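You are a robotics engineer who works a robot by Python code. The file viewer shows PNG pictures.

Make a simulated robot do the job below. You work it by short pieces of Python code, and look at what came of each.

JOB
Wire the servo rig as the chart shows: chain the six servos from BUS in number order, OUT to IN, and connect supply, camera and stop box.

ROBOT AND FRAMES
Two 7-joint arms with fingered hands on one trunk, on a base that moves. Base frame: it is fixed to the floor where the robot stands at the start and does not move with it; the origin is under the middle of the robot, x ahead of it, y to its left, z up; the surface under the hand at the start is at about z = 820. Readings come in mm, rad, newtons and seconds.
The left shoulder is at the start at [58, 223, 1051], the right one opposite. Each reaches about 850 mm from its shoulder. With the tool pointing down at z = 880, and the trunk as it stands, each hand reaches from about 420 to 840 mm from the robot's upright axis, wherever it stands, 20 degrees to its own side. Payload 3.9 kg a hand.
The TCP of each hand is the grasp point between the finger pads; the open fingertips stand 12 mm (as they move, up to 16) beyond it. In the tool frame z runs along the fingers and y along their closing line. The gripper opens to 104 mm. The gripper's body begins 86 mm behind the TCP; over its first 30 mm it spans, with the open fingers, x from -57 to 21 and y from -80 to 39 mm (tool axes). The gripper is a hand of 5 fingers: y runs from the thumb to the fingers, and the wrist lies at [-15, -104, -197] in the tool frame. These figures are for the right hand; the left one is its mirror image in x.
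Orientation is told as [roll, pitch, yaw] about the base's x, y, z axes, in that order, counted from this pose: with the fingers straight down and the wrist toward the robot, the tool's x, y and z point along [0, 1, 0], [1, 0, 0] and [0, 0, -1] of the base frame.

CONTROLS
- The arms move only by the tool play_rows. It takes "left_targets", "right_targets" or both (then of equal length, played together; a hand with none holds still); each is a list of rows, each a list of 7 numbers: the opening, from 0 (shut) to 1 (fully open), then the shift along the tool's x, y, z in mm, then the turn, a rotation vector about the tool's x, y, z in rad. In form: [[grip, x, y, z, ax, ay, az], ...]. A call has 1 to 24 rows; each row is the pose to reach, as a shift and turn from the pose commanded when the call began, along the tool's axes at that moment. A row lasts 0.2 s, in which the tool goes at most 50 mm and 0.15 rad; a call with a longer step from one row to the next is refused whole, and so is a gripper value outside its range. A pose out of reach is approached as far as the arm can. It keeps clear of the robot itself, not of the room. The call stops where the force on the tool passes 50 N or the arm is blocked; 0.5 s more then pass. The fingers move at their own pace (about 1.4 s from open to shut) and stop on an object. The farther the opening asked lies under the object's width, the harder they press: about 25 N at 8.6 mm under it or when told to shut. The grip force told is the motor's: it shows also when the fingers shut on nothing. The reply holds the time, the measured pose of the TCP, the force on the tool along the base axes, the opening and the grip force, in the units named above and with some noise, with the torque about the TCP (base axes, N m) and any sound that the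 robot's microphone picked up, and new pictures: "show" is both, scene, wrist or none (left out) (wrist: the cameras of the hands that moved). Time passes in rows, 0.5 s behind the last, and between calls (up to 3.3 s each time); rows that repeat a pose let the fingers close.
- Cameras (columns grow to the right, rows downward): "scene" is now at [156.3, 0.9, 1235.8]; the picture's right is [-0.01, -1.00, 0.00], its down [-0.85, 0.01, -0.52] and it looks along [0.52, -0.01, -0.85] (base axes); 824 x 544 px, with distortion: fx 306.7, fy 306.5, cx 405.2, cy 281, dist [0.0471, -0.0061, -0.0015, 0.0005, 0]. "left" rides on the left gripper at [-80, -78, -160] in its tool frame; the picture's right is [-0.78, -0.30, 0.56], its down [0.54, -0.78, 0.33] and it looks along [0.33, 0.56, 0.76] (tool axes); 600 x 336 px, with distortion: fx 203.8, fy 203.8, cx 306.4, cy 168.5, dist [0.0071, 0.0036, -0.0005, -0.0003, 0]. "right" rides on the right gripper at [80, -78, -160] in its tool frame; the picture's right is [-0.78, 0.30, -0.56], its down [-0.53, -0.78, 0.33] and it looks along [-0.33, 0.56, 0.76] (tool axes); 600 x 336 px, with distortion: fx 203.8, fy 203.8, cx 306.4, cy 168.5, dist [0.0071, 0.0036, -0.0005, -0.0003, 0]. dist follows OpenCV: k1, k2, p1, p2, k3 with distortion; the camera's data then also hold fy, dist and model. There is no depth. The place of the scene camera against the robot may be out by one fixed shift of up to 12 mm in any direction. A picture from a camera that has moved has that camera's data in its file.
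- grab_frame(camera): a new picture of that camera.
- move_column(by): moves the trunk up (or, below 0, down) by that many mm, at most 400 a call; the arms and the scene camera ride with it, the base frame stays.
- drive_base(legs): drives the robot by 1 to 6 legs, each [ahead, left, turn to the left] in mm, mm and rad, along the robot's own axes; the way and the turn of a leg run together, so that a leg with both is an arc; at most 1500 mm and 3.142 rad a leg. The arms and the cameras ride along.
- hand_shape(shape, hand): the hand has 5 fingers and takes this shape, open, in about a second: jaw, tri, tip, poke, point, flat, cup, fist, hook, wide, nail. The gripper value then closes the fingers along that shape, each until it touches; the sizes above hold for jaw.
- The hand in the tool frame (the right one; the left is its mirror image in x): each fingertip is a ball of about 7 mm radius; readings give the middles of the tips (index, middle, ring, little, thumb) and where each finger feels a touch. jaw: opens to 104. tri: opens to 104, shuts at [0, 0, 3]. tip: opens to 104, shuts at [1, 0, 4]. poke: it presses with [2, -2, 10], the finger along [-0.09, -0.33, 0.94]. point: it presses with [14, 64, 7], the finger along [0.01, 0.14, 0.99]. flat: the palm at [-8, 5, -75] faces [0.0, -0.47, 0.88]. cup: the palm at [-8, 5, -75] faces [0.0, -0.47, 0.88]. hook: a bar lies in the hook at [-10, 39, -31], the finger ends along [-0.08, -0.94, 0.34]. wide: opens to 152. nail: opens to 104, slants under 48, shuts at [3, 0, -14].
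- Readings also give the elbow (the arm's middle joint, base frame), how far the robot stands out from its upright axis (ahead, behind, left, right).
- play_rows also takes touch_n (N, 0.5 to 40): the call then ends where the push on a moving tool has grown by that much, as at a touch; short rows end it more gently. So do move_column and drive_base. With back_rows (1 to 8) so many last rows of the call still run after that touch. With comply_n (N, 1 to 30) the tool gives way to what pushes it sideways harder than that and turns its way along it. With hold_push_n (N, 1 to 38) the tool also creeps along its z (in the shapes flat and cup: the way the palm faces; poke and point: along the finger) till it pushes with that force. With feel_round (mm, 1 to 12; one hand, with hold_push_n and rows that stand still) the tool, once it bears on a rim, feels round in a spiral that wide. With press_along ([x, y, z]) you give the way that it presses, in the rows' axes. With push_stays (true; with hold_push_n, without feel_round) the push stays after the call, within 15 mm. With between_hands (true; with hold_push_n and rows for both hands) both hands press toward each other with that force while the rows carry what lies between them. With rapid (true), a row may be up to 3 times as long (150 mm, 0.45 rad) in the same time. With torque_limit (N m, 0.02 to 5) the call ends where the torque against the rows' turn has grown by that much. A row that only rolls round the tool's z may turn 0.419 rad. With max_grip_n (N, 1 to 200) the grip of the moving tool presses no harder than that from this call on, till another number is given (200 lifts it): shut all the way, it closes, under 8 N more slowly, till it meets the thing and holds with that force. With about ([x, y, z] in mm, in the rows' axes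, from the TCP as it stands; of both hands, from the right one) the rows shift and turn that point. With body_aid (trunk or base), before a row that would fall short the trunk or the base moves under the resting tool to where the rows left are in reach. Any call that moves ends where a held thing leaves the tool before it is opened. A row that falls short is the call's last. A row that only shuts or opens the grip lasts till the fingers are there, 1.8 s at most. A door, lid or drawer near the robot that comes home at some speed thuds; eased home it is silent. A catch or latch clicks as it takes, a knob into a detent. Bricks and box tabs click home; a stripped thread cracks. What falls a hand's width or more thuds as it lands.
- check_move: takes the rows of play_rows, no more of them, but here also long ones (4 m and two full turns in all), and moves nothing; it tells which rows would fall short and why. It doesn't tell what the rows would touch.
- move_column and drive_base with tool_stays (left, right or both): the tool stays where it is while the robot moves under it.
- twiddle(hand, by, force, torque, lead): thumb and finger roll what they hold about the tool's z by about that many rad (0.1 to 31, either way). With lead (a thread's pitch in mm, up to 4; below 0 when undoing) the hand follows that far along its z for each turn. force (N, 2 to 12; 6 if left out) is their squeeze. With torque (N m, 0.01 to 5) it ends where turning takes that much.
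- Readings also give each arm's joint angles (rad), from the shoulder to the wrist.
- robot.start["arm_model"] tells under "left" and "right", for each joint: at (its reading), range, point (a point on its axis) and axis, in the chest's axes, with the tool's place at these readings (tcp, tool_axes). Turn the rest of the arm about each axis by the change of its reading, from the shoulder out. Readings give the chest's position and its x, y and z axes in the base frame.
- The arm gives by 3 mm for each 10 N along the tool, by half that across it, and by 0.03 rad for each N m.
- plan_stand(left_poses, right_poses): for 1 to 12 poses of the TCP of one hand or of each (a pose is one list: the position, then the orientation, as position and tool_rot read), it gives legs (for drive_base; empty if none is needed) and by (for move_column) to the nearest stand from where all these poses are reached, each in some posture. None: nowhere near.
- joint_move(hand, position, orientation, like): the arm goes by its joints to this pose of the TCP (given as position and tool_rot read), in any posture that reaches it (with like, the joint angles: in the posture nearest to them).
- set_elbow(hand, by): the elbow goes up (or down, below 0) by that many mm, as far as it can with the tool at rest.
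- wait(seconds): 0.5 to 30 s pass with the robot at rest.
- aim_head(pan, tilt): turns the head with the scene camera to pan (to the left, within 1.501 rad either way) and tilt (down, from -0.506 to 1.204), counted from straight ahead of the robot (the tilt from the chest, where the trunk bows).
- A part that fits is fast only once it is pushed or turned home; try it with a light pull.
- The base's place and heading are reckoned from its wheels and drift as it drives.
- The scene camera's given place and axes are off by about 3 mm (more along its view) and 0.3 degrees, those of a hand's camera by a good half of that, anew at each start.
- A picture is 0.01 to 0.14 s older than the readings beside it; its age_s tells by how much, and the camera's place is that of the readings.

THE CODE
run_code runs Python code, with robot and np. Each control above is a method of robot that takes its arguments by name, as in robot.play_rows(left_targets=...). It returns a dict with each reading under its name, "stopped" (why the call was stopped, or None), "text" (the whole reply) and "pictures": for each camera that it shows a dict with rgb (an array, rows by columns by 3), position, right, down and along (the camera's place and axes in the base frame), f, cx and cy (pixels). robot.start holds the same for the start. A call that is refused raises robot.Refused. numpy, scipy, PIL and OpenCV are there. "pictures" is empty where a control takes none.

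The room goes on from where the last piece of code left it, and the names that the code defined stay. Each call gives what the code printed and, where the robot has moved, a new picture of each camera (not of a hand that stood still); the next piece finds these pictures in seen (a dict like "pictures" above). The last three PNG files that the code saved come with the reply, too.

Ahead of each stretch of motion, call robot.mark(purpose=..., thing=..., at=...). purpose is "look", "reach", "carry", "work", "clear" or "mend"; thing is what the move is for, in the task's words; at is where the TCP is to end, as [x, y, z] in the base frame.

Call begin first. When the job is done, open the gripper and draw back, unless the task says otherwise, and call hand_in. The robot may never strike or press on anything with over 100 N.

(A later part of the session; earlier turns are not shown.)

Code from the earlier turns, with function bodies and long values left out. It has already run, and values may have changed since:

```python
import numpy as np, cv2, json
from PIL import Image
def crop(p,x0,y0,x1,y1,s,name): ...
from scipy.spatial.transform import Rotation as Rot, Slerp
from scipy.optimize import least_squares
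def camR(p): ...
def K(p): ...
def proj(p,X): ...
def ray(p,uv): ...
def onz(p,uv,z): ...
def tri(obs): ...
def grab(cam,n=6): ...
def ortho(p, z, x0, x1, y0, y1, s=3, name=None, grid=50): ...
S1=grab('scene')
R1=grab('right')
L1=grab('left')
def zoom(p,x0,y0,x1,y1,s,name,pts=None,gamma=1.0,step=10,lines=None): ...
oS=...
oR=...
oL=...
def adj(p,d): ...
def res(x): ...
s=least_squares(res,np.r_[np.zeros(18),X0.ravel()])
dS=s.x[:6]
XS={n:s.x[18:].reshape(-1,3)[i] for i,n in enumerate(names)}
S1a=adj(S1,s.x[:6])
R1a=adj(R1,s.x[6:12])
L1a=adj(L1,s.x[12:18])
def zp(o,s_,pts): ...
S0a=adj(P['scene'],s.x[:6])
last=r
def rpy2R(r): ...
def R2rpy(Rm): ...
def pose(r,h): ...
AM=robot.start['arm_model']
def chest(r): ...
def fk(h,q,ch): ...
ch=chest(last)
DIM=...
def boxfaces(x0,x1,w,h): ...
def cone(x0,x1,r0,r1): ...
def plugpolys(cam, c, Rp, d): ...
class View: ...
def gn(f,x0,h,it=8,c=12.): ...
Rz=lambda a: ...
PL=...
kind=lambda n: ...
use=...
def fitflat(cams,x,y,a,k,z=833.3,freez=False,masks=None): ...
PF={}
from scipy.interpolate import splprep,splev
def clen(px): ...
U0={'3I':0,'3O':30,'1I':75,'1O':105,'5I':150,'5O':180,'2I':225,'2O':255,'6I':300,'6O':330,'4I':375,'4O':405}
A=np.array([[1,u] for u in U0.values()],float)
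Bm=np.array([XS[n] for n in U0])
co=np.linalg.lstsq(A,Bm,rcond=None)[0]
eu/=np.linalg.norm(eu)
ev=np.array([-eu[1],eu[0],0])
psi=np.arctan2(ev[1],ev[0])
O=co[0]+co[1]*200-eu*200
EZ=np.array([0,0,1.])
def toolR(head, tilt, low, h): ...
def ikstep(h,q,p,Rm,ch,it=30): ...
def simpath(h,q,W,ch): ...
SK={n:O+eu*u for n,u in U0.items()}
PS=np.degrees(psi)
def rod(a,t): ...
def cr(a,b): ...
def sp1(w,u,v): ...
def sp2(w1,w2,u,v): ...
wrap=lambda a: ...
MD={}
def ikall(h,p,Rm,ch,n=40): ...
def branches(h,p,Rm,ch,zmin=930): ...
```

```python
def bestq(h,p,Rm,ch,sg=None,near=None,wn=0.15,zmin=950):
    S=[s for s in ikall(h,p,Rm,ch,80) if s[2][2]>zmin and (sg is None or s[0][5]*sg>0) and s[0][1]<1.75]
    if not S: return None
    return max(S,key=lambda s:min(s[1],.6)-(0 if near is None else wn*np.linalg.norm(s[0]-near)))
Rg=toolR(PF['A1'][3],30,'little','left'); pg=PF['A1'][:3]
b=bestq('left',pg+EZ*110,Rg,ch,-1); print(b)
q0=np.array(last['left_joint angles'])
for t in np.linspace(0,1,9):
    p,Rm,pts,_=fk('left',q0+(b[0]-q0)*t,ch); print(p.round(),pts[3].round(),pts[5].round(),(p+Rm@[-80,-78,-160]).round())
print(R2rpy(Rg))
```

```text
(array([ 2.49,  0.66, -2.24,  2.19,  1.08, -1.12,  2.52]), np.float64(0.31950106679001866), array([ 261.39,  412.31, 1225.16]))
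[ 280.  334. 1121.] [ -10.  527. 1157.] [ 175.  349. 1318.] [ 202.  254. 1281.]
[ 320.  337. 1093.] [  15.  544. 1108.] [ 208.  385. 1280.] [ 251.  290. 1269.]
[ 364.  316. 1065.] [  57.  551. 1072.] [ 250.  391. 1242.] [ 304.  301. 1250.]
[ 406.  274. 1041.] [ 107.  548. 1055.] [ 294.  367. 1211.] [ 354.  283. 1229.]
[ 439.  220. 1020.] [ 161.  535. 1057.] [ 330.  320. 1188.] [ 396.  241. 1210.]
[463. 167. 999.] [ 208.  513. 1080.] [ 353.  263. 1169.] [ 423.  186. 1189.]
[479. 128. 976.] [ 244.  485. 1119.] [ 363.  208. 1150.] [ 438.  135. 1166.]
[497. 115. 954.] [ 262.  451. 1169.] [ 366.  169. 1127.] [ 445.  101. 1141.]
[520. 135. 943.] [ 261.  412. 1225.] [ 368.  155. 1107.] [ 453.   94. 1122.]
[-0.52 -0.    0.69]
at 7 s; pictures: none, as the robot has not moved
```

```python
CMD={h:pose(last,h) for h in('left','right')}; GR={'left':1.,'right':1.}
def brief(r,hs=('left','right')):
    print('t',r['t'],'stopped',r['stopped'])
    for h in hs:
        p,Rm=pose(r,h); print(' ',h,p,'dcmd',p-CMD[h][0],'drot',np.degrees(Rot.from_matrix(Rm@CMD[h][1].T).as_rotvec()),'F',r[h+'_force'],'T',r[h+'_ft_torque'],'w',r[h+'_gripper_width'],'gf',r[h+'_grip_force'],'q',np.array(r[h+'_joint angles']),'\n    tips',r[h+'_fingertips'][0],r[h+'_fingertips'][4])
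    known=set(robot.start.keys())
    for k,v in r.items():
        if k not in known: print('  ',k,v)
def mkpath(W,v=40,w=0.13,rnd=25,ease=True,nmin=1):
    # W: list of (p,R,grip). corner-rounded, eased rows
    Pp=[];Q=[];G=[]
    for (p0,Ra,g0),(p1,Rb,g1) in zip(W[:-1],W[1:]):
        rv=Rot.from_matrix(Rb@Ra.T).as_rotvec(); n=max(2,int(60*max(np.linalg.norm(p1-p0)/v,np.linalg.norm(rv)/w,0.1)))
        for t in np.arange(n)/n:
            Pp.append(p0+(p1-p0)*t); Q.append(Rot.from_matrix(Rot.from_rotvec(rv*t).as_matrix()@Ra).as_quat()); G.append(g0+(g1-g0)*t)
    Pp.append(W[-1][0]);Q.append(Rot.from_matrix(W[-1][1]).as_quat());G.append(W[-1][2])
    Pp=np.array(Pp);Q=np.array(Q);G=np.array(G)
    for i in range(1,len(Q)):
        if Q[i]@Q[i-1]<0: Q[i]*=-1
    k=min(int(60*rnd/v),len(Pp)-1)
    if k>1 and len(W)>2:
        def sm(A):
            Ap=np.r_[2*A[0]-A[k:0:-1],A,2*A[-1]-A[-2:-k-2:-1]]; ker=np.hanning(2*k+3)[1:-1]; ker/=ker.sum()
            return np.array([np.convolve(Ap[:,j],ker,'valid') for j in range(A.shape[1])]).T
        Pp=sm(Pp);Q=sm(Q)
    T=(len(Pp)-1)/60
    if ease:
        N=max(nmin,int(np.ceil(T+1.3))); sp=np.minimum(1,np.minimum((np.arange(N)+1)*0.5,(N-np.arange(N))*0.4))
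        while sp.sum()<T: N+=1; sp=np.minimum(1,np.minimum((np.arange(N)+1)*0.5,(N-np.arange(N))*0.4))
    else: N=max(nmin,int(np.ceil(T))); sp=np.ones(N)
    ts=np.cumsum(sp)/sp.sum()*(len(Pp)-1); ix=np.arange(len(Pp)); I=lambda A,t:np.array([np.interp(t,ix,A[:,j]) for j in range(A.shape[1])])
    return [(I(Pp,t),Rot.from_quat(I(Q,t)).as_matrix(),float(np.interp(t,ix,G))) for t in ts]
def torows(base,path):
    p0,Ra=base
    return [[float(np.clip(g,0,1))]+list(map(float,Ra.T@(p-p0)))+list(map(float,Rot.from_matrix(Ra.T@Rm).as_rotvec())) for p,Rm,g in path]
def play(paths,quiet=False,**kw):
    global last
    n=max(len(p) for p in paths.values()); paths={h:p+[p[-1]]*(n-len(p)) for h,p in paths.items()}
    nch=int(np.ceil(n/24)); cut=np.linspace(0,n,nch+1).round().astype(int)
    for a,b in zip(cut[:-1],cut[1:]):
        r=robot.play_rows(**{h+'_targets':torows(CMD[h],p[a:b]) for h,p in paths.items()},**kw); last=r
        for h,p in paths.items():
            GR[h]=p[b-1][2]
            if r['stopped'] or 'hold_push_n' in kw or 'comply_n' in kw or np.linalg.norm(pose(r,h)[0]-p[b-1][0])>8: CMD[h]=pose(r,h)
            else: CMD[h]=p[b-1][:2]
        if r['stopped']: break
    if not quiet: brief(r,tuple(paths))
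    return r
def way(h,W,**k):
    L=[(CMD[h][0],CMD[h][1],GR[h])]
    for x in W:
        L.append((np.array(x[0],float),L[-1][1] if len(x)<2 or x[1] is None else x[1],L[-1][2] if len(x)<3 or x[2] is None else x[2]))
    return mkpath(L,**k)
def chk(paths):
    n=max(len(p) for p in paths.values()); paths={h:p+[p[-1]]*(n-len(p)) for h,p in paths.items()}
    ix=np.unique(np.linspace(0,n-1,min(n,24)).round().astype(int))
    r=robot.check_move(**{h+'_targets':torows(CMD[h],[p[i] for i in ix]) for h,p in paths.items()}); print(n,'rows:',r['text']); return r
def jmove(h,p,Rm,like=None):
    global last
    kw={} if like is None else dict(like=list(map(float,like)))
    r=robot.joint_move(hand=h,position=list(map(float,p)),orientation=list(map(float,R2rpy(Rm))),**kw); last=r
    CMD[h]=(np.array(p,float),Rm) if not r['stopped'] else pose(r,h); brief(r,(h,)); return r
robot.mark(purpose="reach", thing="yellow lead plug for servo 1 OUT", at=[520,135,836])
jmove('left',pg+EZ*110,Rg,b[0])
pa=way('left',[(pg+EZ*32,Rg,0.27)],v=20,nmin=6); chk({'left':pa})
r=play({'left':pa})
L3=grab('left',4);S3=grab('scene',3)
zoom(L3,200,110,420,290,6,'a.png'); zoom(S3,280,120,480,300,6,'b.png',gamma=.8)
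```

```text
t 12.4 stopped None
  left [520.  135.4 944.6] dcmd [-0.1   0.14  1.3 ] drot [ 0.06 -0.1   0.21] F [-0.4, -0.7, -1.4] T [0.0, -0.01, -0.02] w 97.6 gf 0.1 q [ 2.42  0.7  -2.15  2.2   1.07 -1.19  2.48] 
    tips [0.2, 58.1, 1.7] [-0.1, -60.2, 1.5]
6 rows: every row is in reach
left fingertips at the last pose, as now bent (base frame): [[565.0, 171.0, 864.0], [497.0, 157.0, 902.0], [483.0, 169.0, 900.0], [474.0, 177.0, 900.0], [474.0, 96.0, 864.0]]
t 14.4 stopped None
  left [519.7 136.2 867.3] dcmd [-0.4   0.94  2.  ] drot [ 0.06 -0.1   0.21] F [-0.4, 0.9, 0.2] T [0.02, 0.01, -0.01] w 32.1 gf 3.0 q [ 2.16  0.73 -2.1   2.23  0.82 -1.27  2.57] 
    tips [-1.4, 18.9, 3.5] [0.7, -25.2, 3.1]
   left joints allow a turn about the tool's z of [6.283, -0.873]
at 16 s; pictures: scene, left, a.png, b.png
```

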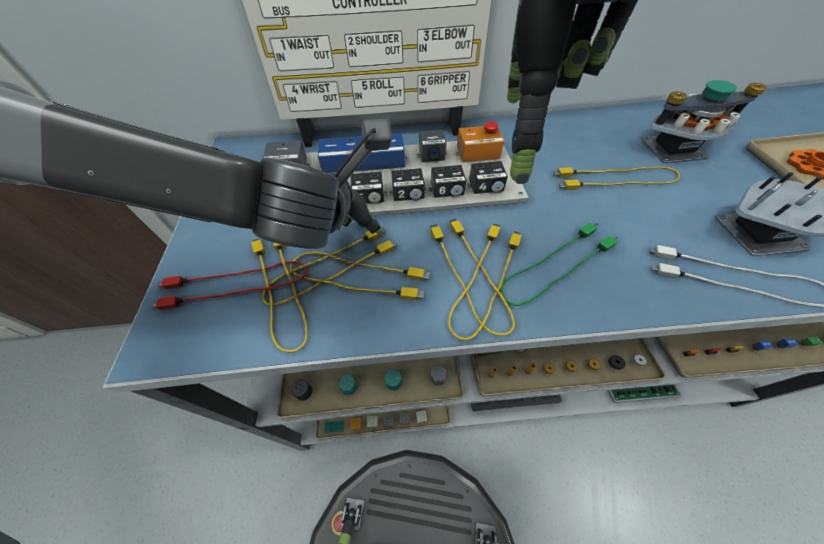

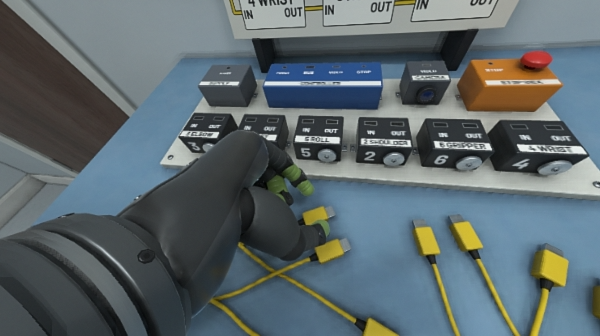

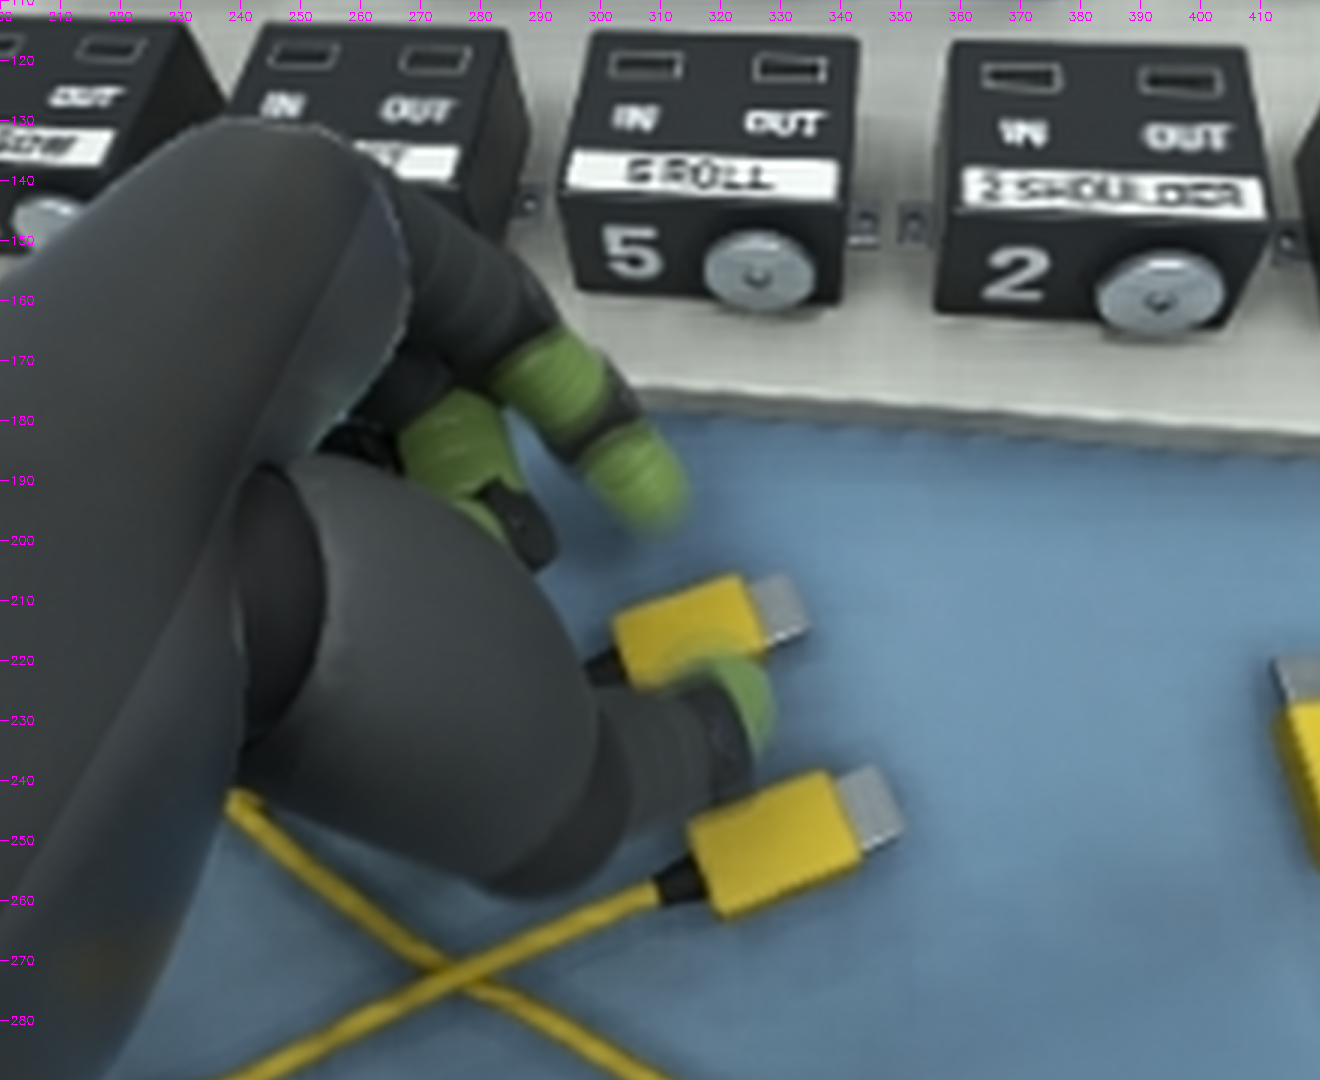

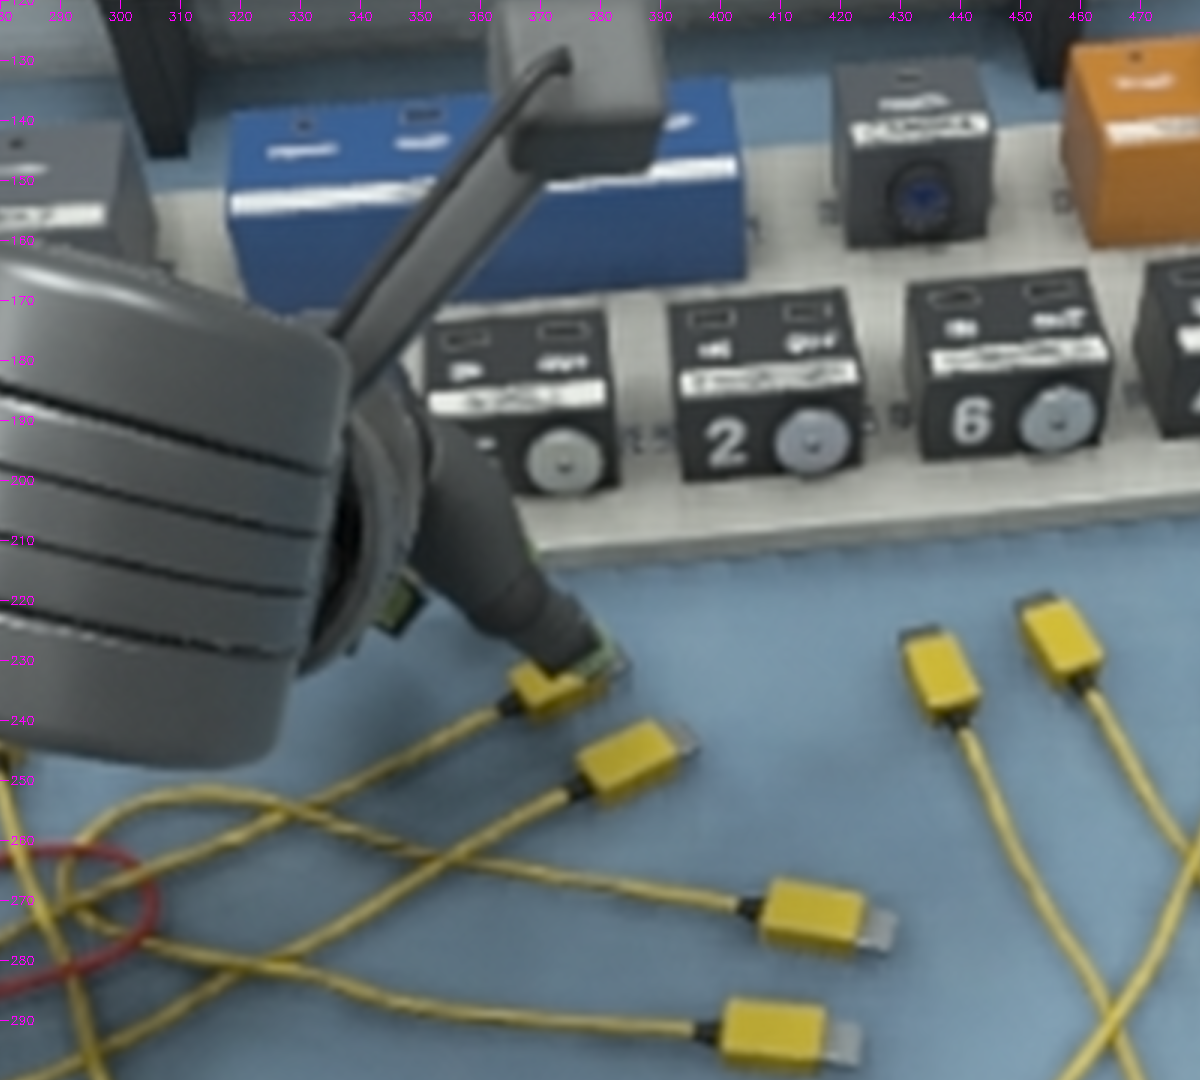

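```python
L3=grab('left',6);S3=grab('scene',4)
dL=s.x[12:18].copy(); dR=s.x[6:12].copy()
# mount errors kept in camera axes
def tocam(p,d): return np.r_[camR(p).T@d[:3],d[3:]]
MNT={'left':tocam(L1,dL),'right':tocam(R1,dR),'scene':tocam(S1,dS)}
def cal(p,c):
    d=MNT[c]; return adj(p,np.r_[camR(p)@d[:3],d[3:]])
def rigview(p,z,u0,u1,v0,v1,sc=4,gamma=.6,marks=None):
    U,V=np.meshgrid(np.arange(u0,u1,1/sc),np.arange(v1,v0,-1/sc))
    X=O+U.reshape(-1,1)*eu+V.reshape(-1,1)*ev; X[:,2]=z; uv=proj(p,X).astype(np.float32)
    im=cv2.remap(p.get('f32',p['rgb']).astype(np.float32),uv[:,0].reshape(U.shape),uv[:,1].reshape(U.shape),cv2.INTER_CUBIC)
    im=(255*(np.clip(im,0,255)/255)**gamma).astype(np.uint8)
    for n in (marks or []):
        u,v=(SK[n]-O)@eu,(SK[n]-O)@ev; cv2.drawMarker(im,(int(round((u-u0)*sc)),int(round((v1-v)*sc))),(255,0,0),cv2.MARKER_CROSS,9,1)
    return im
BACK=['sup','cP','BUS','cV','cS','cam','stop']
L3a=cal(L3,'left');S3a=cal(S3,'scene')
ims=[rigview(p,872.4,-20,425,-20,15,3.5,marks=U0) for p in(L3a,R1a,S1a,S3a,L1a)]+[rigview(p,878.6,-20,425,90,125,3.5,marks=BACK) for p in(L3a,R1a,S1a,S3a,L1a)]
Image.fromarray(np.vstack(ims)).save('a.png')
for n in('A2','D1','D2','E1'): print(n,fitflat([L3a],*PF[n][[0,1,3]],'Y')[0]-PF[n], fitflat([S3a],*PF[n][[0,1,3]],'Y')[0]-PF[n])
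zoom(L3,200,50,560,150,4,'b.png',gamma=.7)
```

```text
A2 [ 3.3  -2.55  0.    0.5 ] [ 0.13 -0.26  0.   -1.7 ]
D1 [ 2.71 -0.91  0.   -0.47] [-0.4  -0.12  0.   -0.12]
D2 [ 2.45 -0.54  0.    0.16] [-0.25 -0.28  0.    0.06]
E1 [2.81 0.54 0.   0.94] [-0.09 -0.01  0.   -0.1 ]
at 20 s; pictures: a.png, b.png
```

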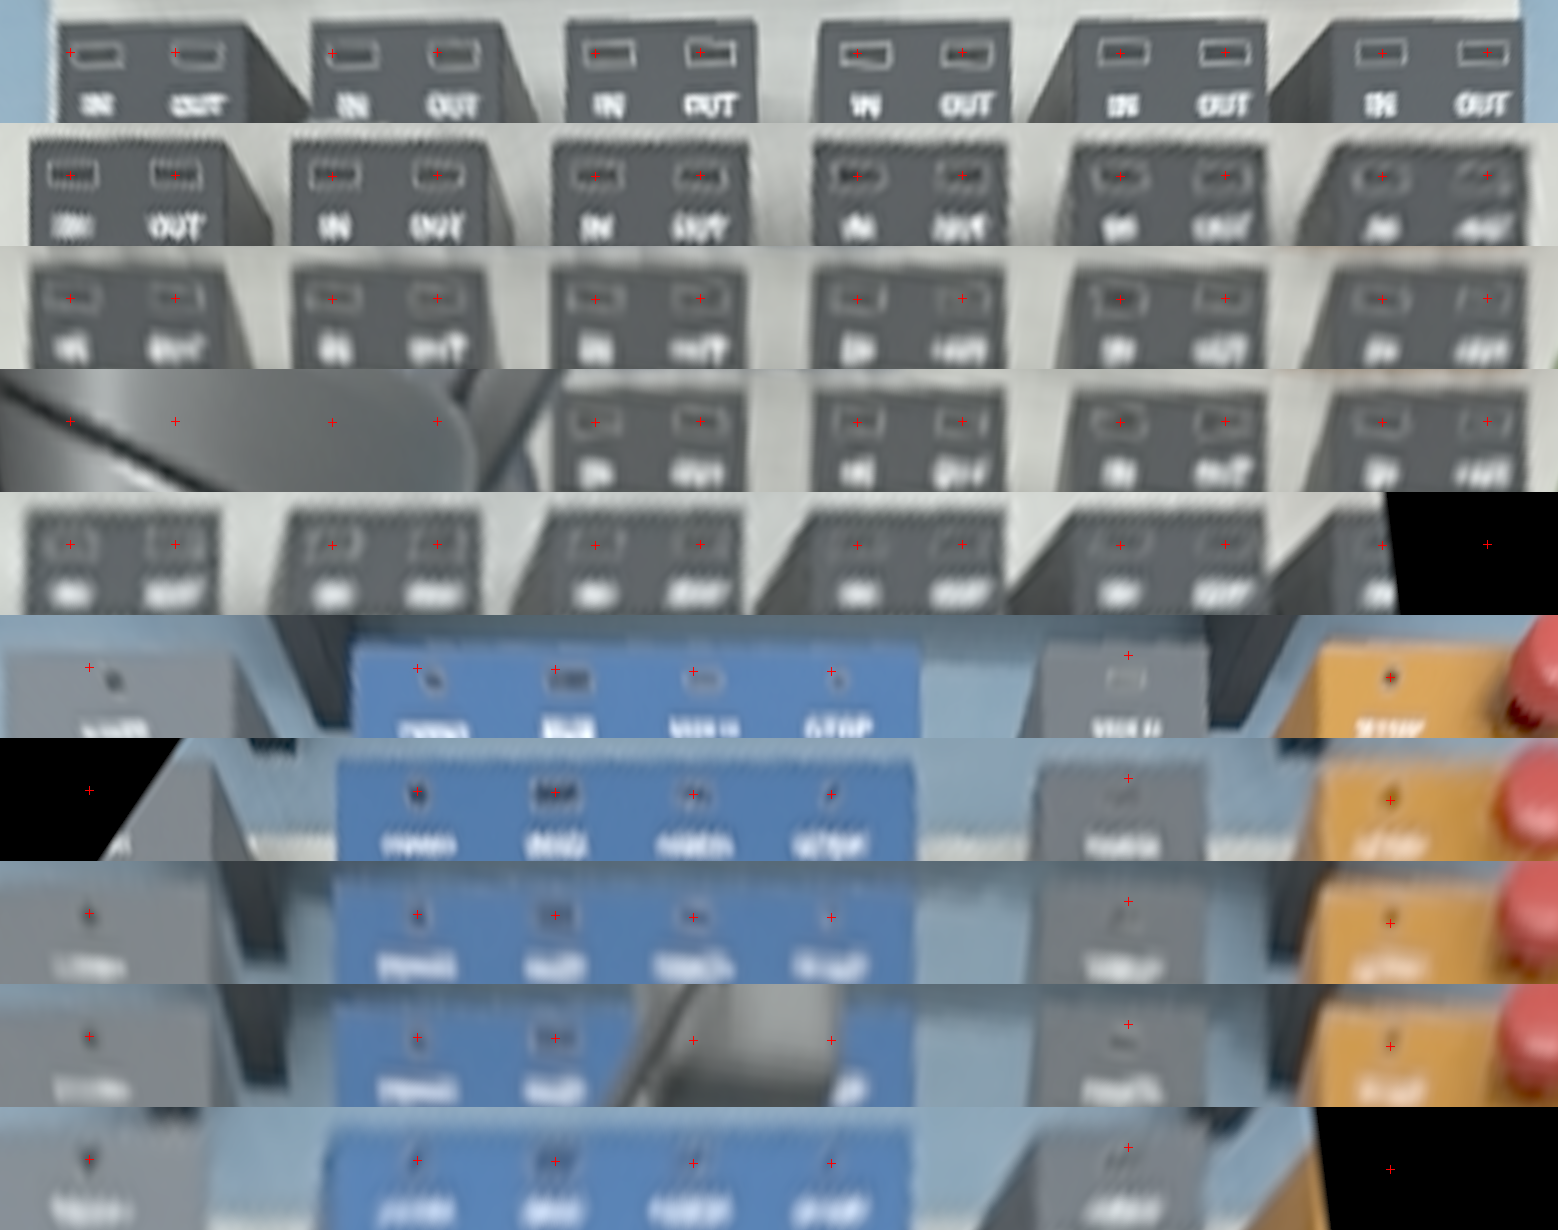

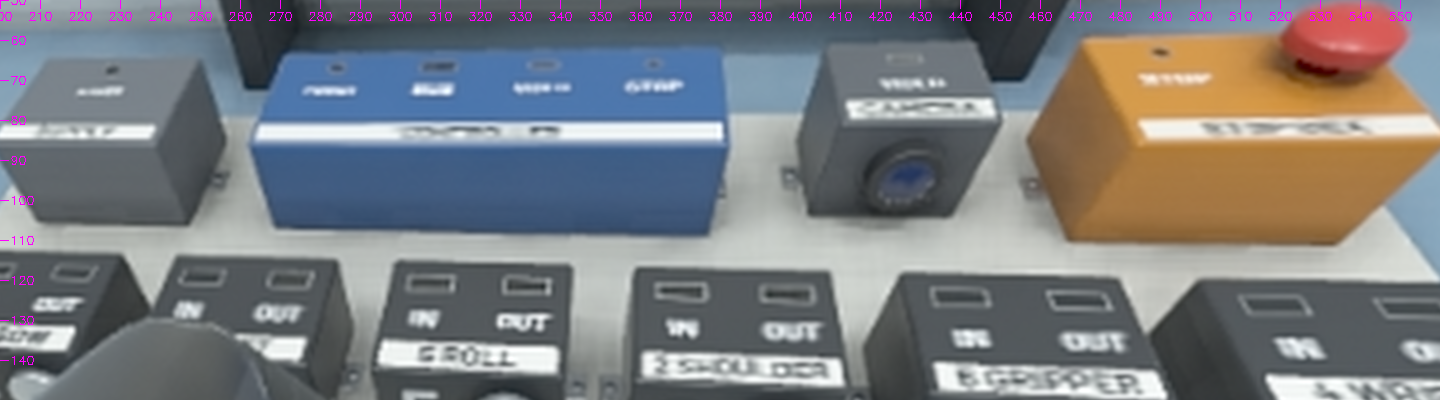

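```python
def rectpoly(c,w,h): return np.array([c+eu*a*w/2+ev*b*h/2 for a,b in((-1,-1),(1,-1),(1,1),(-1,1))])
def circpoly(c,r): return np.array([c+eu*r*np.cos(t)+ev*r*np.sin(t) for t in np.linspace(0,2*np.pi,12,endpoint=False)])
SOCK={'Y':((14.8,7.2),(12.6,5.0)),'W':((11,6),(8.8,3.6)),'R':(3.8,2.8),'G':(2.9,1.9)}
skind=lambda n:{'sup':'R','cP':'R','cV':'W','cam':'W','cS':'G','stop':'G'}.get(n,'Y')
def fitsock(cam,c,k):
    src=cam.get('f32',cam['rgb']).astype(float).mean(2); ss=8
    polys=lambda c:[rectpoly(c,*a) if k in'YW' else circpoly(c,a) for a in SOCK[k]]
    for rep in range(2):
        reg=proj(cam,rectpoly(c,21,12) if k in 'YW' else rectpoly(c,14,12)); x0,y0=np.floor(reg.min(0)-3).astype(int); x1,y1=np.ceil(reg.max(0)+4).astype(int)
        if x0<0 or y0<0 or x1>src.shape[1] or y1>src.shape[0]: return None
        I=src[y0:y1,x0:x1]; hh,ww=I.shape; M=np.zeros((hh*ss,ww*ss),np.uint8); cv2.fillConvexPoly(M,np.round(((reg-[x0,y0]+.5)*ss-.5)).astype(np.int32),1); M=cv2.resize(M.astype(np.float32),(ww,hh),interpolation=cv2.INTER_AREA)>.5
        def f(x):
            B=[np.ones(M.sum())]
            for q in polys(c+eu*x[0]+ev*x[1]):
                a=np.zeros((hh*ss,ww*ss),np.uint8); cv2.fillConvexPoly(a,np.round(((proj(cam,q)-[x0,y0]+.5)*ss-.5)*16).astype(np.int32),255,cv2.LINE_AA,4)
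                B.append(cv2.GaussianBlur(cv2.resize(a.astype(np.float32)/255,(ww,hh),interpolation=cv2.INTER_AREA),(0,0),.55)[M])
            B=np.array(B).T; return B@np.linalg.lstsq(B,I[M],rcond=None)[0]-I[M]
        g=[(np.sum(f([a,b])**2),a,b) for a in np.arange(-1.5,1.6,.5) for b in np.arange(-1.5,1.6,.5)]
        x,e=gn(f,min(g)[1:],.3); c=c+eu*x[0]+ev*x[1]
    return proj(cam,c)[0]
oL3={'3I':(198.5,117.6),'3O':(218.7,118.2),'1I':(250.3,119.2),'1O':(272.3,119.8),'5I':(307.7,120.8),'5O':(331.7,121.5),'2I':(370.3,122.8),'2O':(396.7,123.5),'6I':(440,124.25),'6O':(469.5,125),'4I':(518.75,126.25),'4O':(553,127),'sup':(228.25,67.5),'cP':(284.25,67),'BUS':(309.75,66.5),'cV':(336,66.25),'cS':(363.5,66),'cam':(426.25,64.5),'stop':(490,63)}
OBS=[] # raw cam, camname, point, uv, sigma
for raw,cn,o in((S1,'scene',oS),(R1,'right',oR),(L1,'left',oL),(L3,'left',oL3)):
    cam=cal(raw,cn); dd=[]
    for n,uv in o.items():
        if n in U0 or n in BACK:
            u2=fitsock(cam,onz(cam,uv,SK[n][2])[0],skind(n))
            if u2 is not None and np.linalg.norm(u2-uv)<0.7: dd.append(u2-uv); uv=(u2+np.array(uv))/2 if raw is not L3 else u2
        OBS.append((raw,cn,n,np.array(uv),0.2 if n in SK else 0.4))
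    print(len(dd),np.mean(dd,0),np.std(dd,0))
for raw,cn,ns in((S1,'scene',[n for n in PF if n[0] not in'F']),(S3,'scene',['A2','B1','B2','D1','D2','E1','E2','R1','R2','G1','G2']),(R1,'right',['A1','A2','B1','B2','C2','D1','D2','E1','E2']),(L1,'left',['A1','A2','B1','B2','C1','C2','R1','R2','D1']),(L3,'left',['A2','D1','D2','E1'])):
    cam=cal(raw,cn)
    for n in ns:
        f_,e=fitflat([cam],*PF[n][[0,1,3]],kind(n)); OBS.append((raw,cn,n,proj(cam,f_[:3])[0],0.25))
print(len(OBS))
def BA(OBS,extra=None):
    pn=sorted({o[2] for o in OBS if o[2] not in SK}); raws=[]
    for o in OBS:
        if not any(o[0] is r for r,c in raws): raws.append((o[0],o[1]))
    idx=[[o for o in OBS if o[0] is r] for r,c in raws]; nb=len(BACK)
    def unpack(x):
        mn={c:x[6*i:6*i+6] for i,c in enumerate(('scene','left','right'))}; o=x[18:21]; ps=x[21]; e_v=np.array([np.cos(ps),np.sin(ps),0]); e_u=np.array([np.sin(ps),-np.cos(ps),0])
        X={n:o+e_u*((u//75)*x[22]+(u%75)/30*x[23]) for n,u in U0.items()}; k=25
        for n in BACK: X[n]=o+e_u*x[k]+e_v*x[k+1]+EZ*x[k+2]; k+=3
        for n in pn: X[n]=x[k:k+3]; k+=3
        return mn,X,x[k:].reshape(-1,6),e_u,e_v
    def rs(x):
        mn,X,jit,_,_=unpack(x); out=[]
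        for (raw,c),oo,j in zip(raws,idx,jit):
            d=mn[c]+j; cam=adj(raw,np.r_[camR(raw)@d[:3],d[3:]])
            out.append(((proj(cam,[X[o[2]] for o in oo])-[o[3] for o in oo])/np.array([o[4] for o in oo])[:,None]).ravel())
        out+=[mn['scene'][:3]/7,mn['scene'][3:]/.004,mn['left'][:3]/1.7,mn['left'][3:]/.003,mn['right'][:3]/1.7,mn['right'][3:]/.003,(jit[:,:3]/.2).ravel(),(jit[:,3:]/.0006).ravel()]
        out.append(np.array([(X[n][2]-x[24])/.4 for n in pn if n in PF]))
        b=x[25:25+3*nb].reshape(-1,3); out.append((b[2:5,1:]-b[1,1:]).ravel()/.05); out.append(np.diff(b[1:5,0],2)/.1); out.append((b[[0,5,6],2]-b[1,2])/1.)
        if extra: out.append(np.array(extra(X,x)))
        return np.concatenate(out)
    x0=np.r_[MNT['scene'],MNT['left'],MNT['right'],O,psi,75,30,833,np.concatenate([[(SK[n]-O)@eu,(SK[n]-O)@ev,6] for n in BACK]),np.concatenate([PF[n][:3] if n in PF else XS[n] for n in pn]),np.zeros(6*len(raws))]
    so=least_squares(rs,x0,loss='soft_l1',f_scale=2,x_scale='jac'); sd=np.sqrt(np.diag(np.linalg.inv(so.jac.T@so.jac)))
    mn,X,jit,e_u,e_v=unpack(so.x)
    print('cost',so.cost,len(so.fun)); print(np.array(list(mn.values()))*[1,1,1,1e3,1e3,1e3]); print('O',so.x[18:21],sd[18:21],'psi',np.degrees(so.x[21]),'pitch',so.x[22:24],'plug z',so.x[24],sd[24]); print(so.x[25:25+3*nb].reshape(-1,3).T)
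    return mn,X,so.x,e_u,e_v
ba=BA(OBS)
```

```text
17 [ 0.05 -0.  ] [0.16 0.08]
18 [0.08 0.12] [0.18 0.14]
12 [-0.01 -0.06] [0.16 0.22]
19 [-0.12 -0.05] [0.18 0.11]
126
cost 20.42519970807663 327
[[ 1.58  4.16  5.47  1.01  0.06  1.37]
 [-0.64  0.27 -0.11 -0.7  -0.21  2.78]
 [ 1.83  0.26  0.83  0.36  2.17 -0.31]]
O [588.53 327.31 866.9 ] [0.92 0.79 1.35] psi 13.96143606397514 pitch [75.87 29.92] plug z 826.6077643081225 1.4434195452221517
[[  4.57  99.79 139.74 179.68 219.61 304.98 381.94]
 [111.3  110.75 110.75 110.76 110.75 112.3  110.32]
 [  6.04   6.27   6.27   6.28   6.26   5.23   6.53]]
at 20 s; pictures: none, as the robot has not moved
```

```python
def adopt(ba):
    global O,psi,PS,eu,ev,ZP
    mn,X,x,eu,ev=ba; O=x[18:21].copy(); psi=x[21]; PS=np.degrees(psi); ZP=x[24]
    for c in mn: MNT[c]=mn[c].copy()
    for n in SK: SK[n]=X[n].copy()
    for n in PF:
        if n in X: PF[n][:3]=X[n]
ba=BA(OBS,lambda X,x:[(x[22]-76)/.05,(x[23]-30)/.05]); adopt(ba)
print(PF['A1'],PF['A2'],SK['1O'])
r=robot.wait(seconds=0.5); last=r; brief(r,('left',)); print(r['chest position'])
```

```text
cost 20.818055748910197 329
[[ 1.68  4.75  5.28  1.17  0.35  1.51]
 [-0.45  0.69  0.04 -0.39 -0.07  2.79]
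 [ 1.93  0.55  0.82  0.15  2.28 -0.28]]
O [588.67 327.43 866.25] [0.9  0.78 1.11] psi 13.957639960820442 pitch [75.99 29.99] plug z 825.9363768294659 1.2122610007512382
[[  4.71 100.   140.   179.99 219.97 305.46 382.53]
 [111.29 110.8  110.8  110.81 110.8  112.39 110.4 ]
 [  6.17   6.37   6.37   6.38   6.36   5.32   6.62]]
[524.37 134.29 825.94 -50.45] [495.87 108.3  825.99 -49.57] [614.24 224.58 866.25]
t 22.8 stopped None
  left [519.9 135.8 867.1] dcmd [-0.2   0.54  1.8 ] drot [-0.02 -0.01  0.21] F [0.0, 0.6, 1.1] T [0.02, 0.01, 0.01] w 29.3 gf 0.1 q [ 2.16  0.73 -2.1   2.23  0.82 -1.27  2.57] 
    tips [0.4, 20.5, 4.1] [0.2, -21.5, 2.8]
   left_mean force [-0.21, 0.0, 0.52]
   right_mean force [-0.26, -0.13, 0.1]
[22.4, 0.0, 1052.8]
at 23 s; pictures: scene
```

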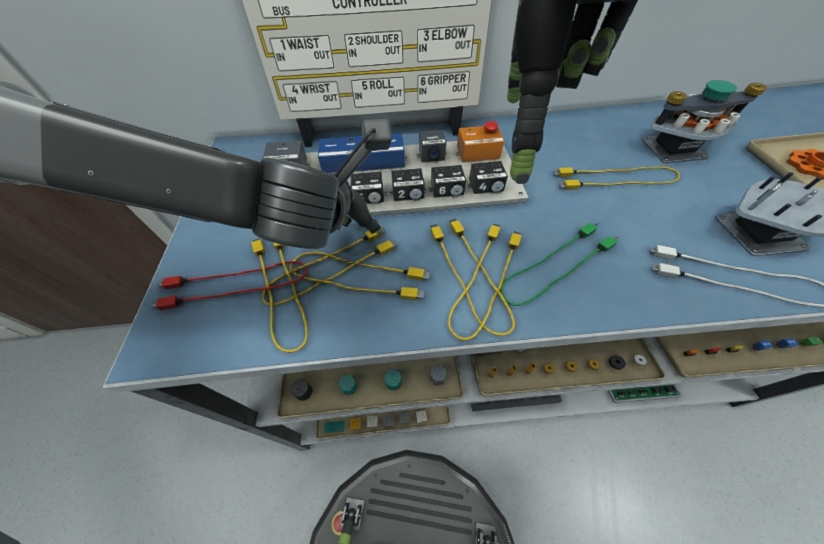

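```python
PIN=np.array([0,-0.3,3.5])
h='left'; err=pose(last,h)[0]-CMD[h][0]
a=Rz(np.radians(PF['A1'][3]))[:,0]
pin=PF['A1'][:3]-a*1.0
def tcp_for(pt,Rm,z=None):
    q=np.array(pt,float).copy()
    if z is not None: q[2]=z
    return q-Rm@PIN
pa=way(h,[(tcp_for(pin,Rg,852)-err,Rg,0.25),(tcp_for(pin,Rg,837)-err,)],v=15,rnd=8)
r=play({h:pa})
r=play({h:way(h,[(tcp_for(pin,Rg,825)-err,)],v=2,ease=False)},touch_n=2)
p,Rm=pose(r,h); print(p+np.array(r['left_fingertips'])@Rm.T)
L4=grab('left',3); zoom(L4,250,150,370,270,8,'a.png')
```

```text
t 26.2 stopped None
  left [520.4 135.5 838.3] dcmd [-2.65 -0.57  0.07] drot [ 0.06 -0.1   0.21] F [-0.5, 0.1, -0.2] T [0.01, -0.02, -0.01] w 23.7 gf 0.0 q [ 2.06  0.74 -2.08  2.21  0.73 -1.28  2.58] 
    tips [-0.8, 20.0, 3.7] [-0.1, -21.0, 2.7]
   left joints allow a turn about the tool's z of [6.283, -0.873]
t 27.8 stopped stopped in row 5 (left hand): the force on the tool changed by as much as was asked; the commanded pose now lies on the row's line, as far along as the tool got
  left [522.8 135.2 832.4] dcmd [0. 0. 0.] drot [0. 0. 0.] F [-0.2, 0.4, -0.1] T [-0.02, 0.0, -0.03] w 26.6 gf 0.1 q [ 2.04  0.73 -2.08  2.21  0.71 -1.28  2.58] 
    tips [-0.8, 20.0, 3.7] [-0.3, -20.7, 3.0]
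   left joints allow a turn about the tool's z of [6.283, -0.873]
   stopped in row 5 (left hand) the force on the tool changed by as much as was asked; the commanded pose now lies on the row's line, as far along as the tool got
[[539.82 146.   829.59]
 [500.15 156.26 868.97]
 [485.58 169.15 868.28]
 [477.23 177.49 868.43]
 [507.98 120.64 829.95]]
at 29 s; pictures: scene, left, a.png
```

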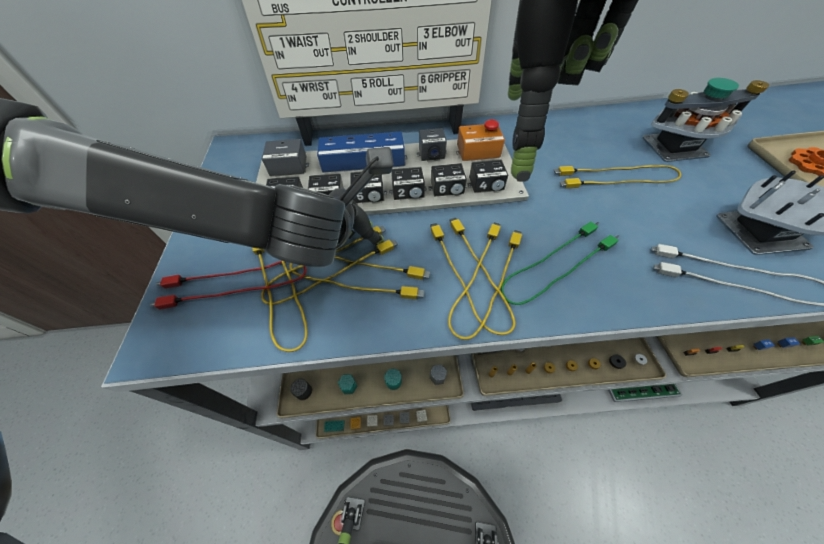

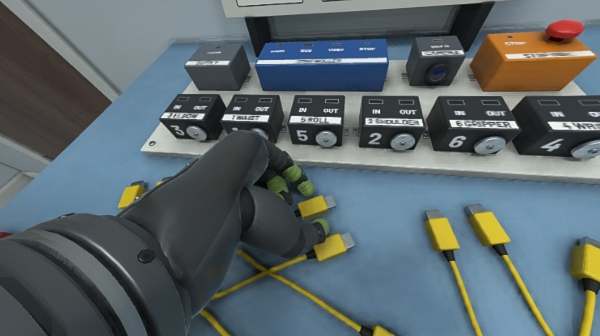

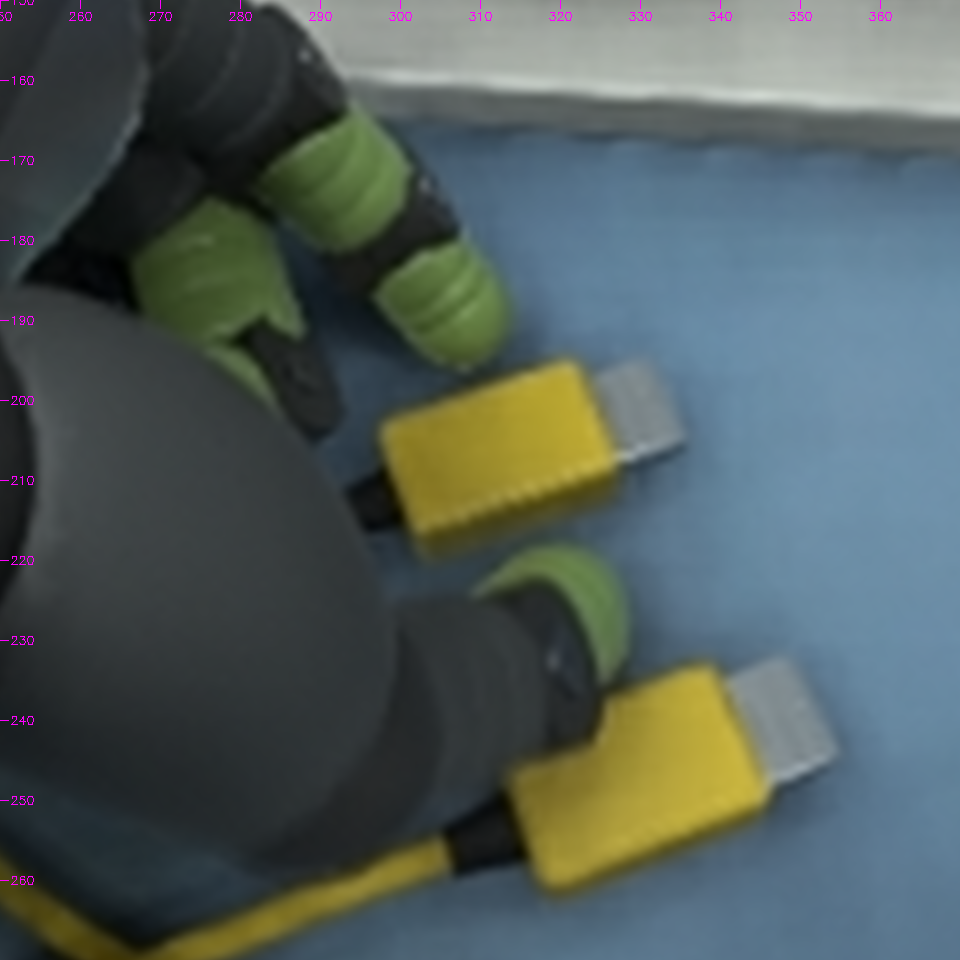

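```python
L4a=cal(L4,'left')
for n in('A1','A2'):
    x=np.array([PF[n][0],PF[n][1],np.radians(PF[n][3]),24,14,10,8,12,4.5])
    for rep in range(2):
        mk=lambda x:(np.r_[x[:2],821+x[5]/2],Rz(x[2]),dict(L=x[3],W=x[4],H=x[5],nl=x[6],nw=x[7],nh=x[8],bl=7))
        V=[View(L4a,*mk(x),m=2)]
        x,e=gn(lambda x:np.concatenate([v.res(*mk(x)) for v in V]),x,[.3,.3,.02,.4,.4,.4,.4,.4,.4])
    print(n,x[:2]-PF[n][:2],np.degrees(x[2]).round(1),x[3:],e)
CMD[h]=(CMD[h][0],Rg)
p0=CMD[h][0]-EZ*0.6
r=play({h:[(p0,Rg,0.0)]*5})
print(r['text'])
L5=grab('left',3); zoom(L5,250,150,370,270,8,'a.png')
```

```text
A1 [ 0.34 -0.48] -50.2 [25.32 15.19  9.62  8.51 12.37  2.29] 7.841303978413394
A2 [-1.25 -1.21] -47.9 [24.49 12.22 15.48  8.28 10.24  7.19] 16.296957249549536
t 32.6 stopped None
  left [522.7 135.6 832.4] dcmd [-0.1  0.4  0.6] drot [-0.14 -0.04  0.04] F [0.2, 1.0, 0.4] T [0.01, 0.02, 0.0] w 13.2 gf 11.2 q [ 2.04  0.73 -2.08  2.21  0.71 -1.28  2.58] 
    tips [-0.8, 12.5, 4.4] [-3.5, -12.8, 3.2]
   left_mean force [0.15, 0.12, 0.61]
   left_touch [[-1.3, 8.8, 3.5], None, None, None, [-1.8, -6.9, 3.9]]
   right_mean force [-0.04, -0.21, 0.04]
   left joints allow a turn about the tool's z of [6.283, -0.873]
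t: 32.6
left_position: [522.7, 135.6, 832.4]
left_tool_rot: [-0.526, 0.001, 0.691]
left_force: [0.2, 1.0, 0.4]
left_mean force: [0.15, 0.12, 0.61]
left_ft_torque: [0.01, 0.02, 0.0]
left_gripper_width: 13.2
left_grip_force: 11.2
left_shape: tip
left_fingertips: [[-0.8, 12.5, 4.4], [8.8, -4.1, -57.2], [24.8, -6.3, -64.4], [35.6, -6.7, -68.6], [-3.5, -12.8, 3.2]]
left_touch: [[-1.3, 8.8, 3.5], -, -, -, [-1.8, -6.9, 3.9]]
left_joint angles: [2.04, 0.735, -2.082, 2.21, 0.712, -1.285, 2.585]
left_elbow: [305.7, 429.5, 1110.0]
right_position: [434.7, -38.9, 1078.3]
right_tool_rot: [-0.001, 0.004, -0.001]
right_force: [-0.6, 0.7, 0.3]
right_mean force: [-0.04, -0.21, 0.04]
right_ft_torque: [-0.01, 0.02, -0.01]
right_gripper_width: 97.8
right_grip_force: 0.0
right_shape: tip
right_fingertips: [[0.1, 57.3, 2.5], [-8.7, -3.5, -47.0], [-25.3, -7.4, -55.0], [-36.1, -7.9, -61.0], [0.2, -60.0, 1.0]]
right_joint angles: [2.496, 0.466, -1.609, 1.927, -1.484, 1.546, -1.686]
right_elbow: [280.4, -351.0, 1250.3]
left joints allow a turn about the tool's z of: [6.283, -0.873]
trunk travel left (down, up): [-169.0, 222.0]
robot x, y, heading: [2.9, -3.3, -0.001]
stands out: [551.0, 426.0, 505.0, 411.0]
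chest position: [24.1, 1.1, 1050.5]
chest axes: [[0.9842, -0.0001, -0.177], [0.0, 1.0, -0.0005], [0.177, 0.0005, 0.9842]]
head pan, tilt: [0.152, 0.801]
at 34 s; pictures: scene, left, a.png
```

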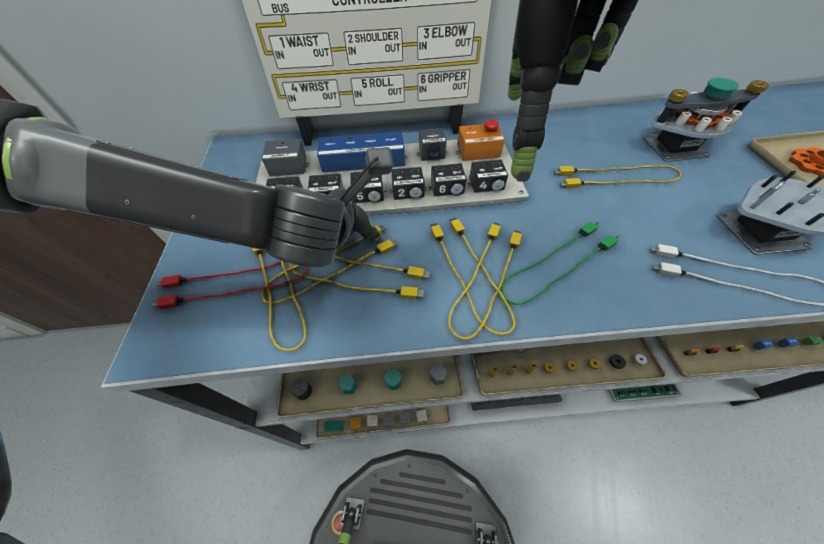

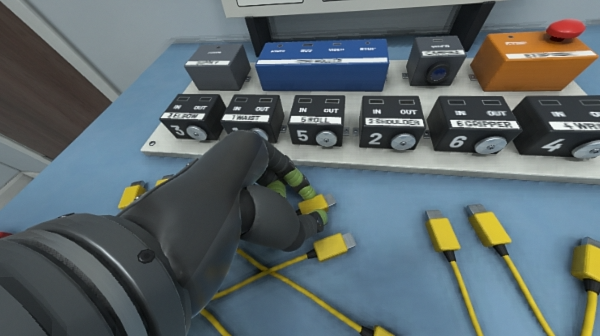

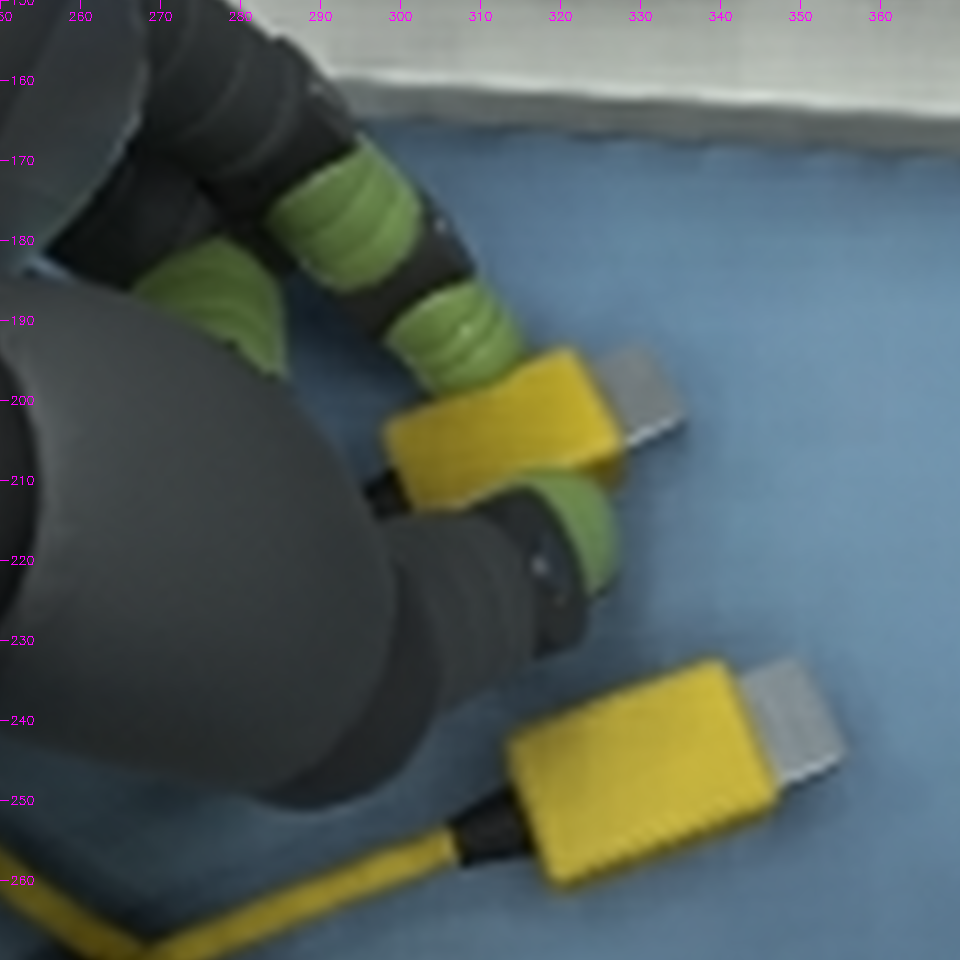

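```python
def hull_pts(h):
    s_=1 if h=='right' else -1
    Lh=[([80,-78,-160],27),([-15,-104,-197],55),([-15,-62,-141],45),([-52,25,-29],2),([-40,25,-20],2),([-24,25,-21],2),([-52,25,-73],6),([10,35,-50],12),([10,20,-90],14),([0,-40,-60],20),([-50,0,-110],10),([40,-70,-152],10)]
    return np.array([[p[0]*s_,p[1],p[2]] for p,r in Lh]),np.array([r for p,r in Lh])
def ground(X):
    u=(X-O)@eu; v=(X-O)@ev; z=np.full(u.shape,821.)
    z=np.where((u>-75)&(u<485)&(v>-75)&(v<150),833,z); z=np.where((u>-35)&(u<445)&(v>-55)&(v<30),867,z); z=np.where((u>-50)&(u<450)&(v>45)&(v<140),873,z)
    z=np.where((v>140),1250,z); return z
def clearance(h,path):
    Hh,rr=hull_pts(h); C=np.array([(p+Hh@Rm.T)[:,2]-rr-ground(p+Hh@Rm.T) for p,Rm,g in path]); print('min clearance',C.min(0).round())
Ri=toolR(PS,60,'index','left')
p0=CMD[h][0]; sk=SK['1O']
pa=way(h,[(p0+EZ*45,Rg,0),(sk+EZ*55-ev*25,Rot.from_rotvec(Rot.from_matrix(Ri@Rg.T).as_rotvec()*0.93).as_matrix()@Rg),(tcp_for(sk+EZ*38,Ri),Ri)],v=25,w=0.135,rnd=30)
clearance(h,pa); c=chk({h:pa})
```

```text
min clearance [ 69. 131.  93.  20.  18.  27.  54.  43.  92.  49.  83. 116.]
21 rows: every row is in reach
left fingertips at the last pose, as now bent (base frame): [[618.0, 212.0, 904.0], [567.0, 216.0, 943.0], [568.0, 218.0, 960.0], [569.0, 219.0, 974.0], [610.0, 237.0, 905.0]]
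at 36 s; pictures: scene
```

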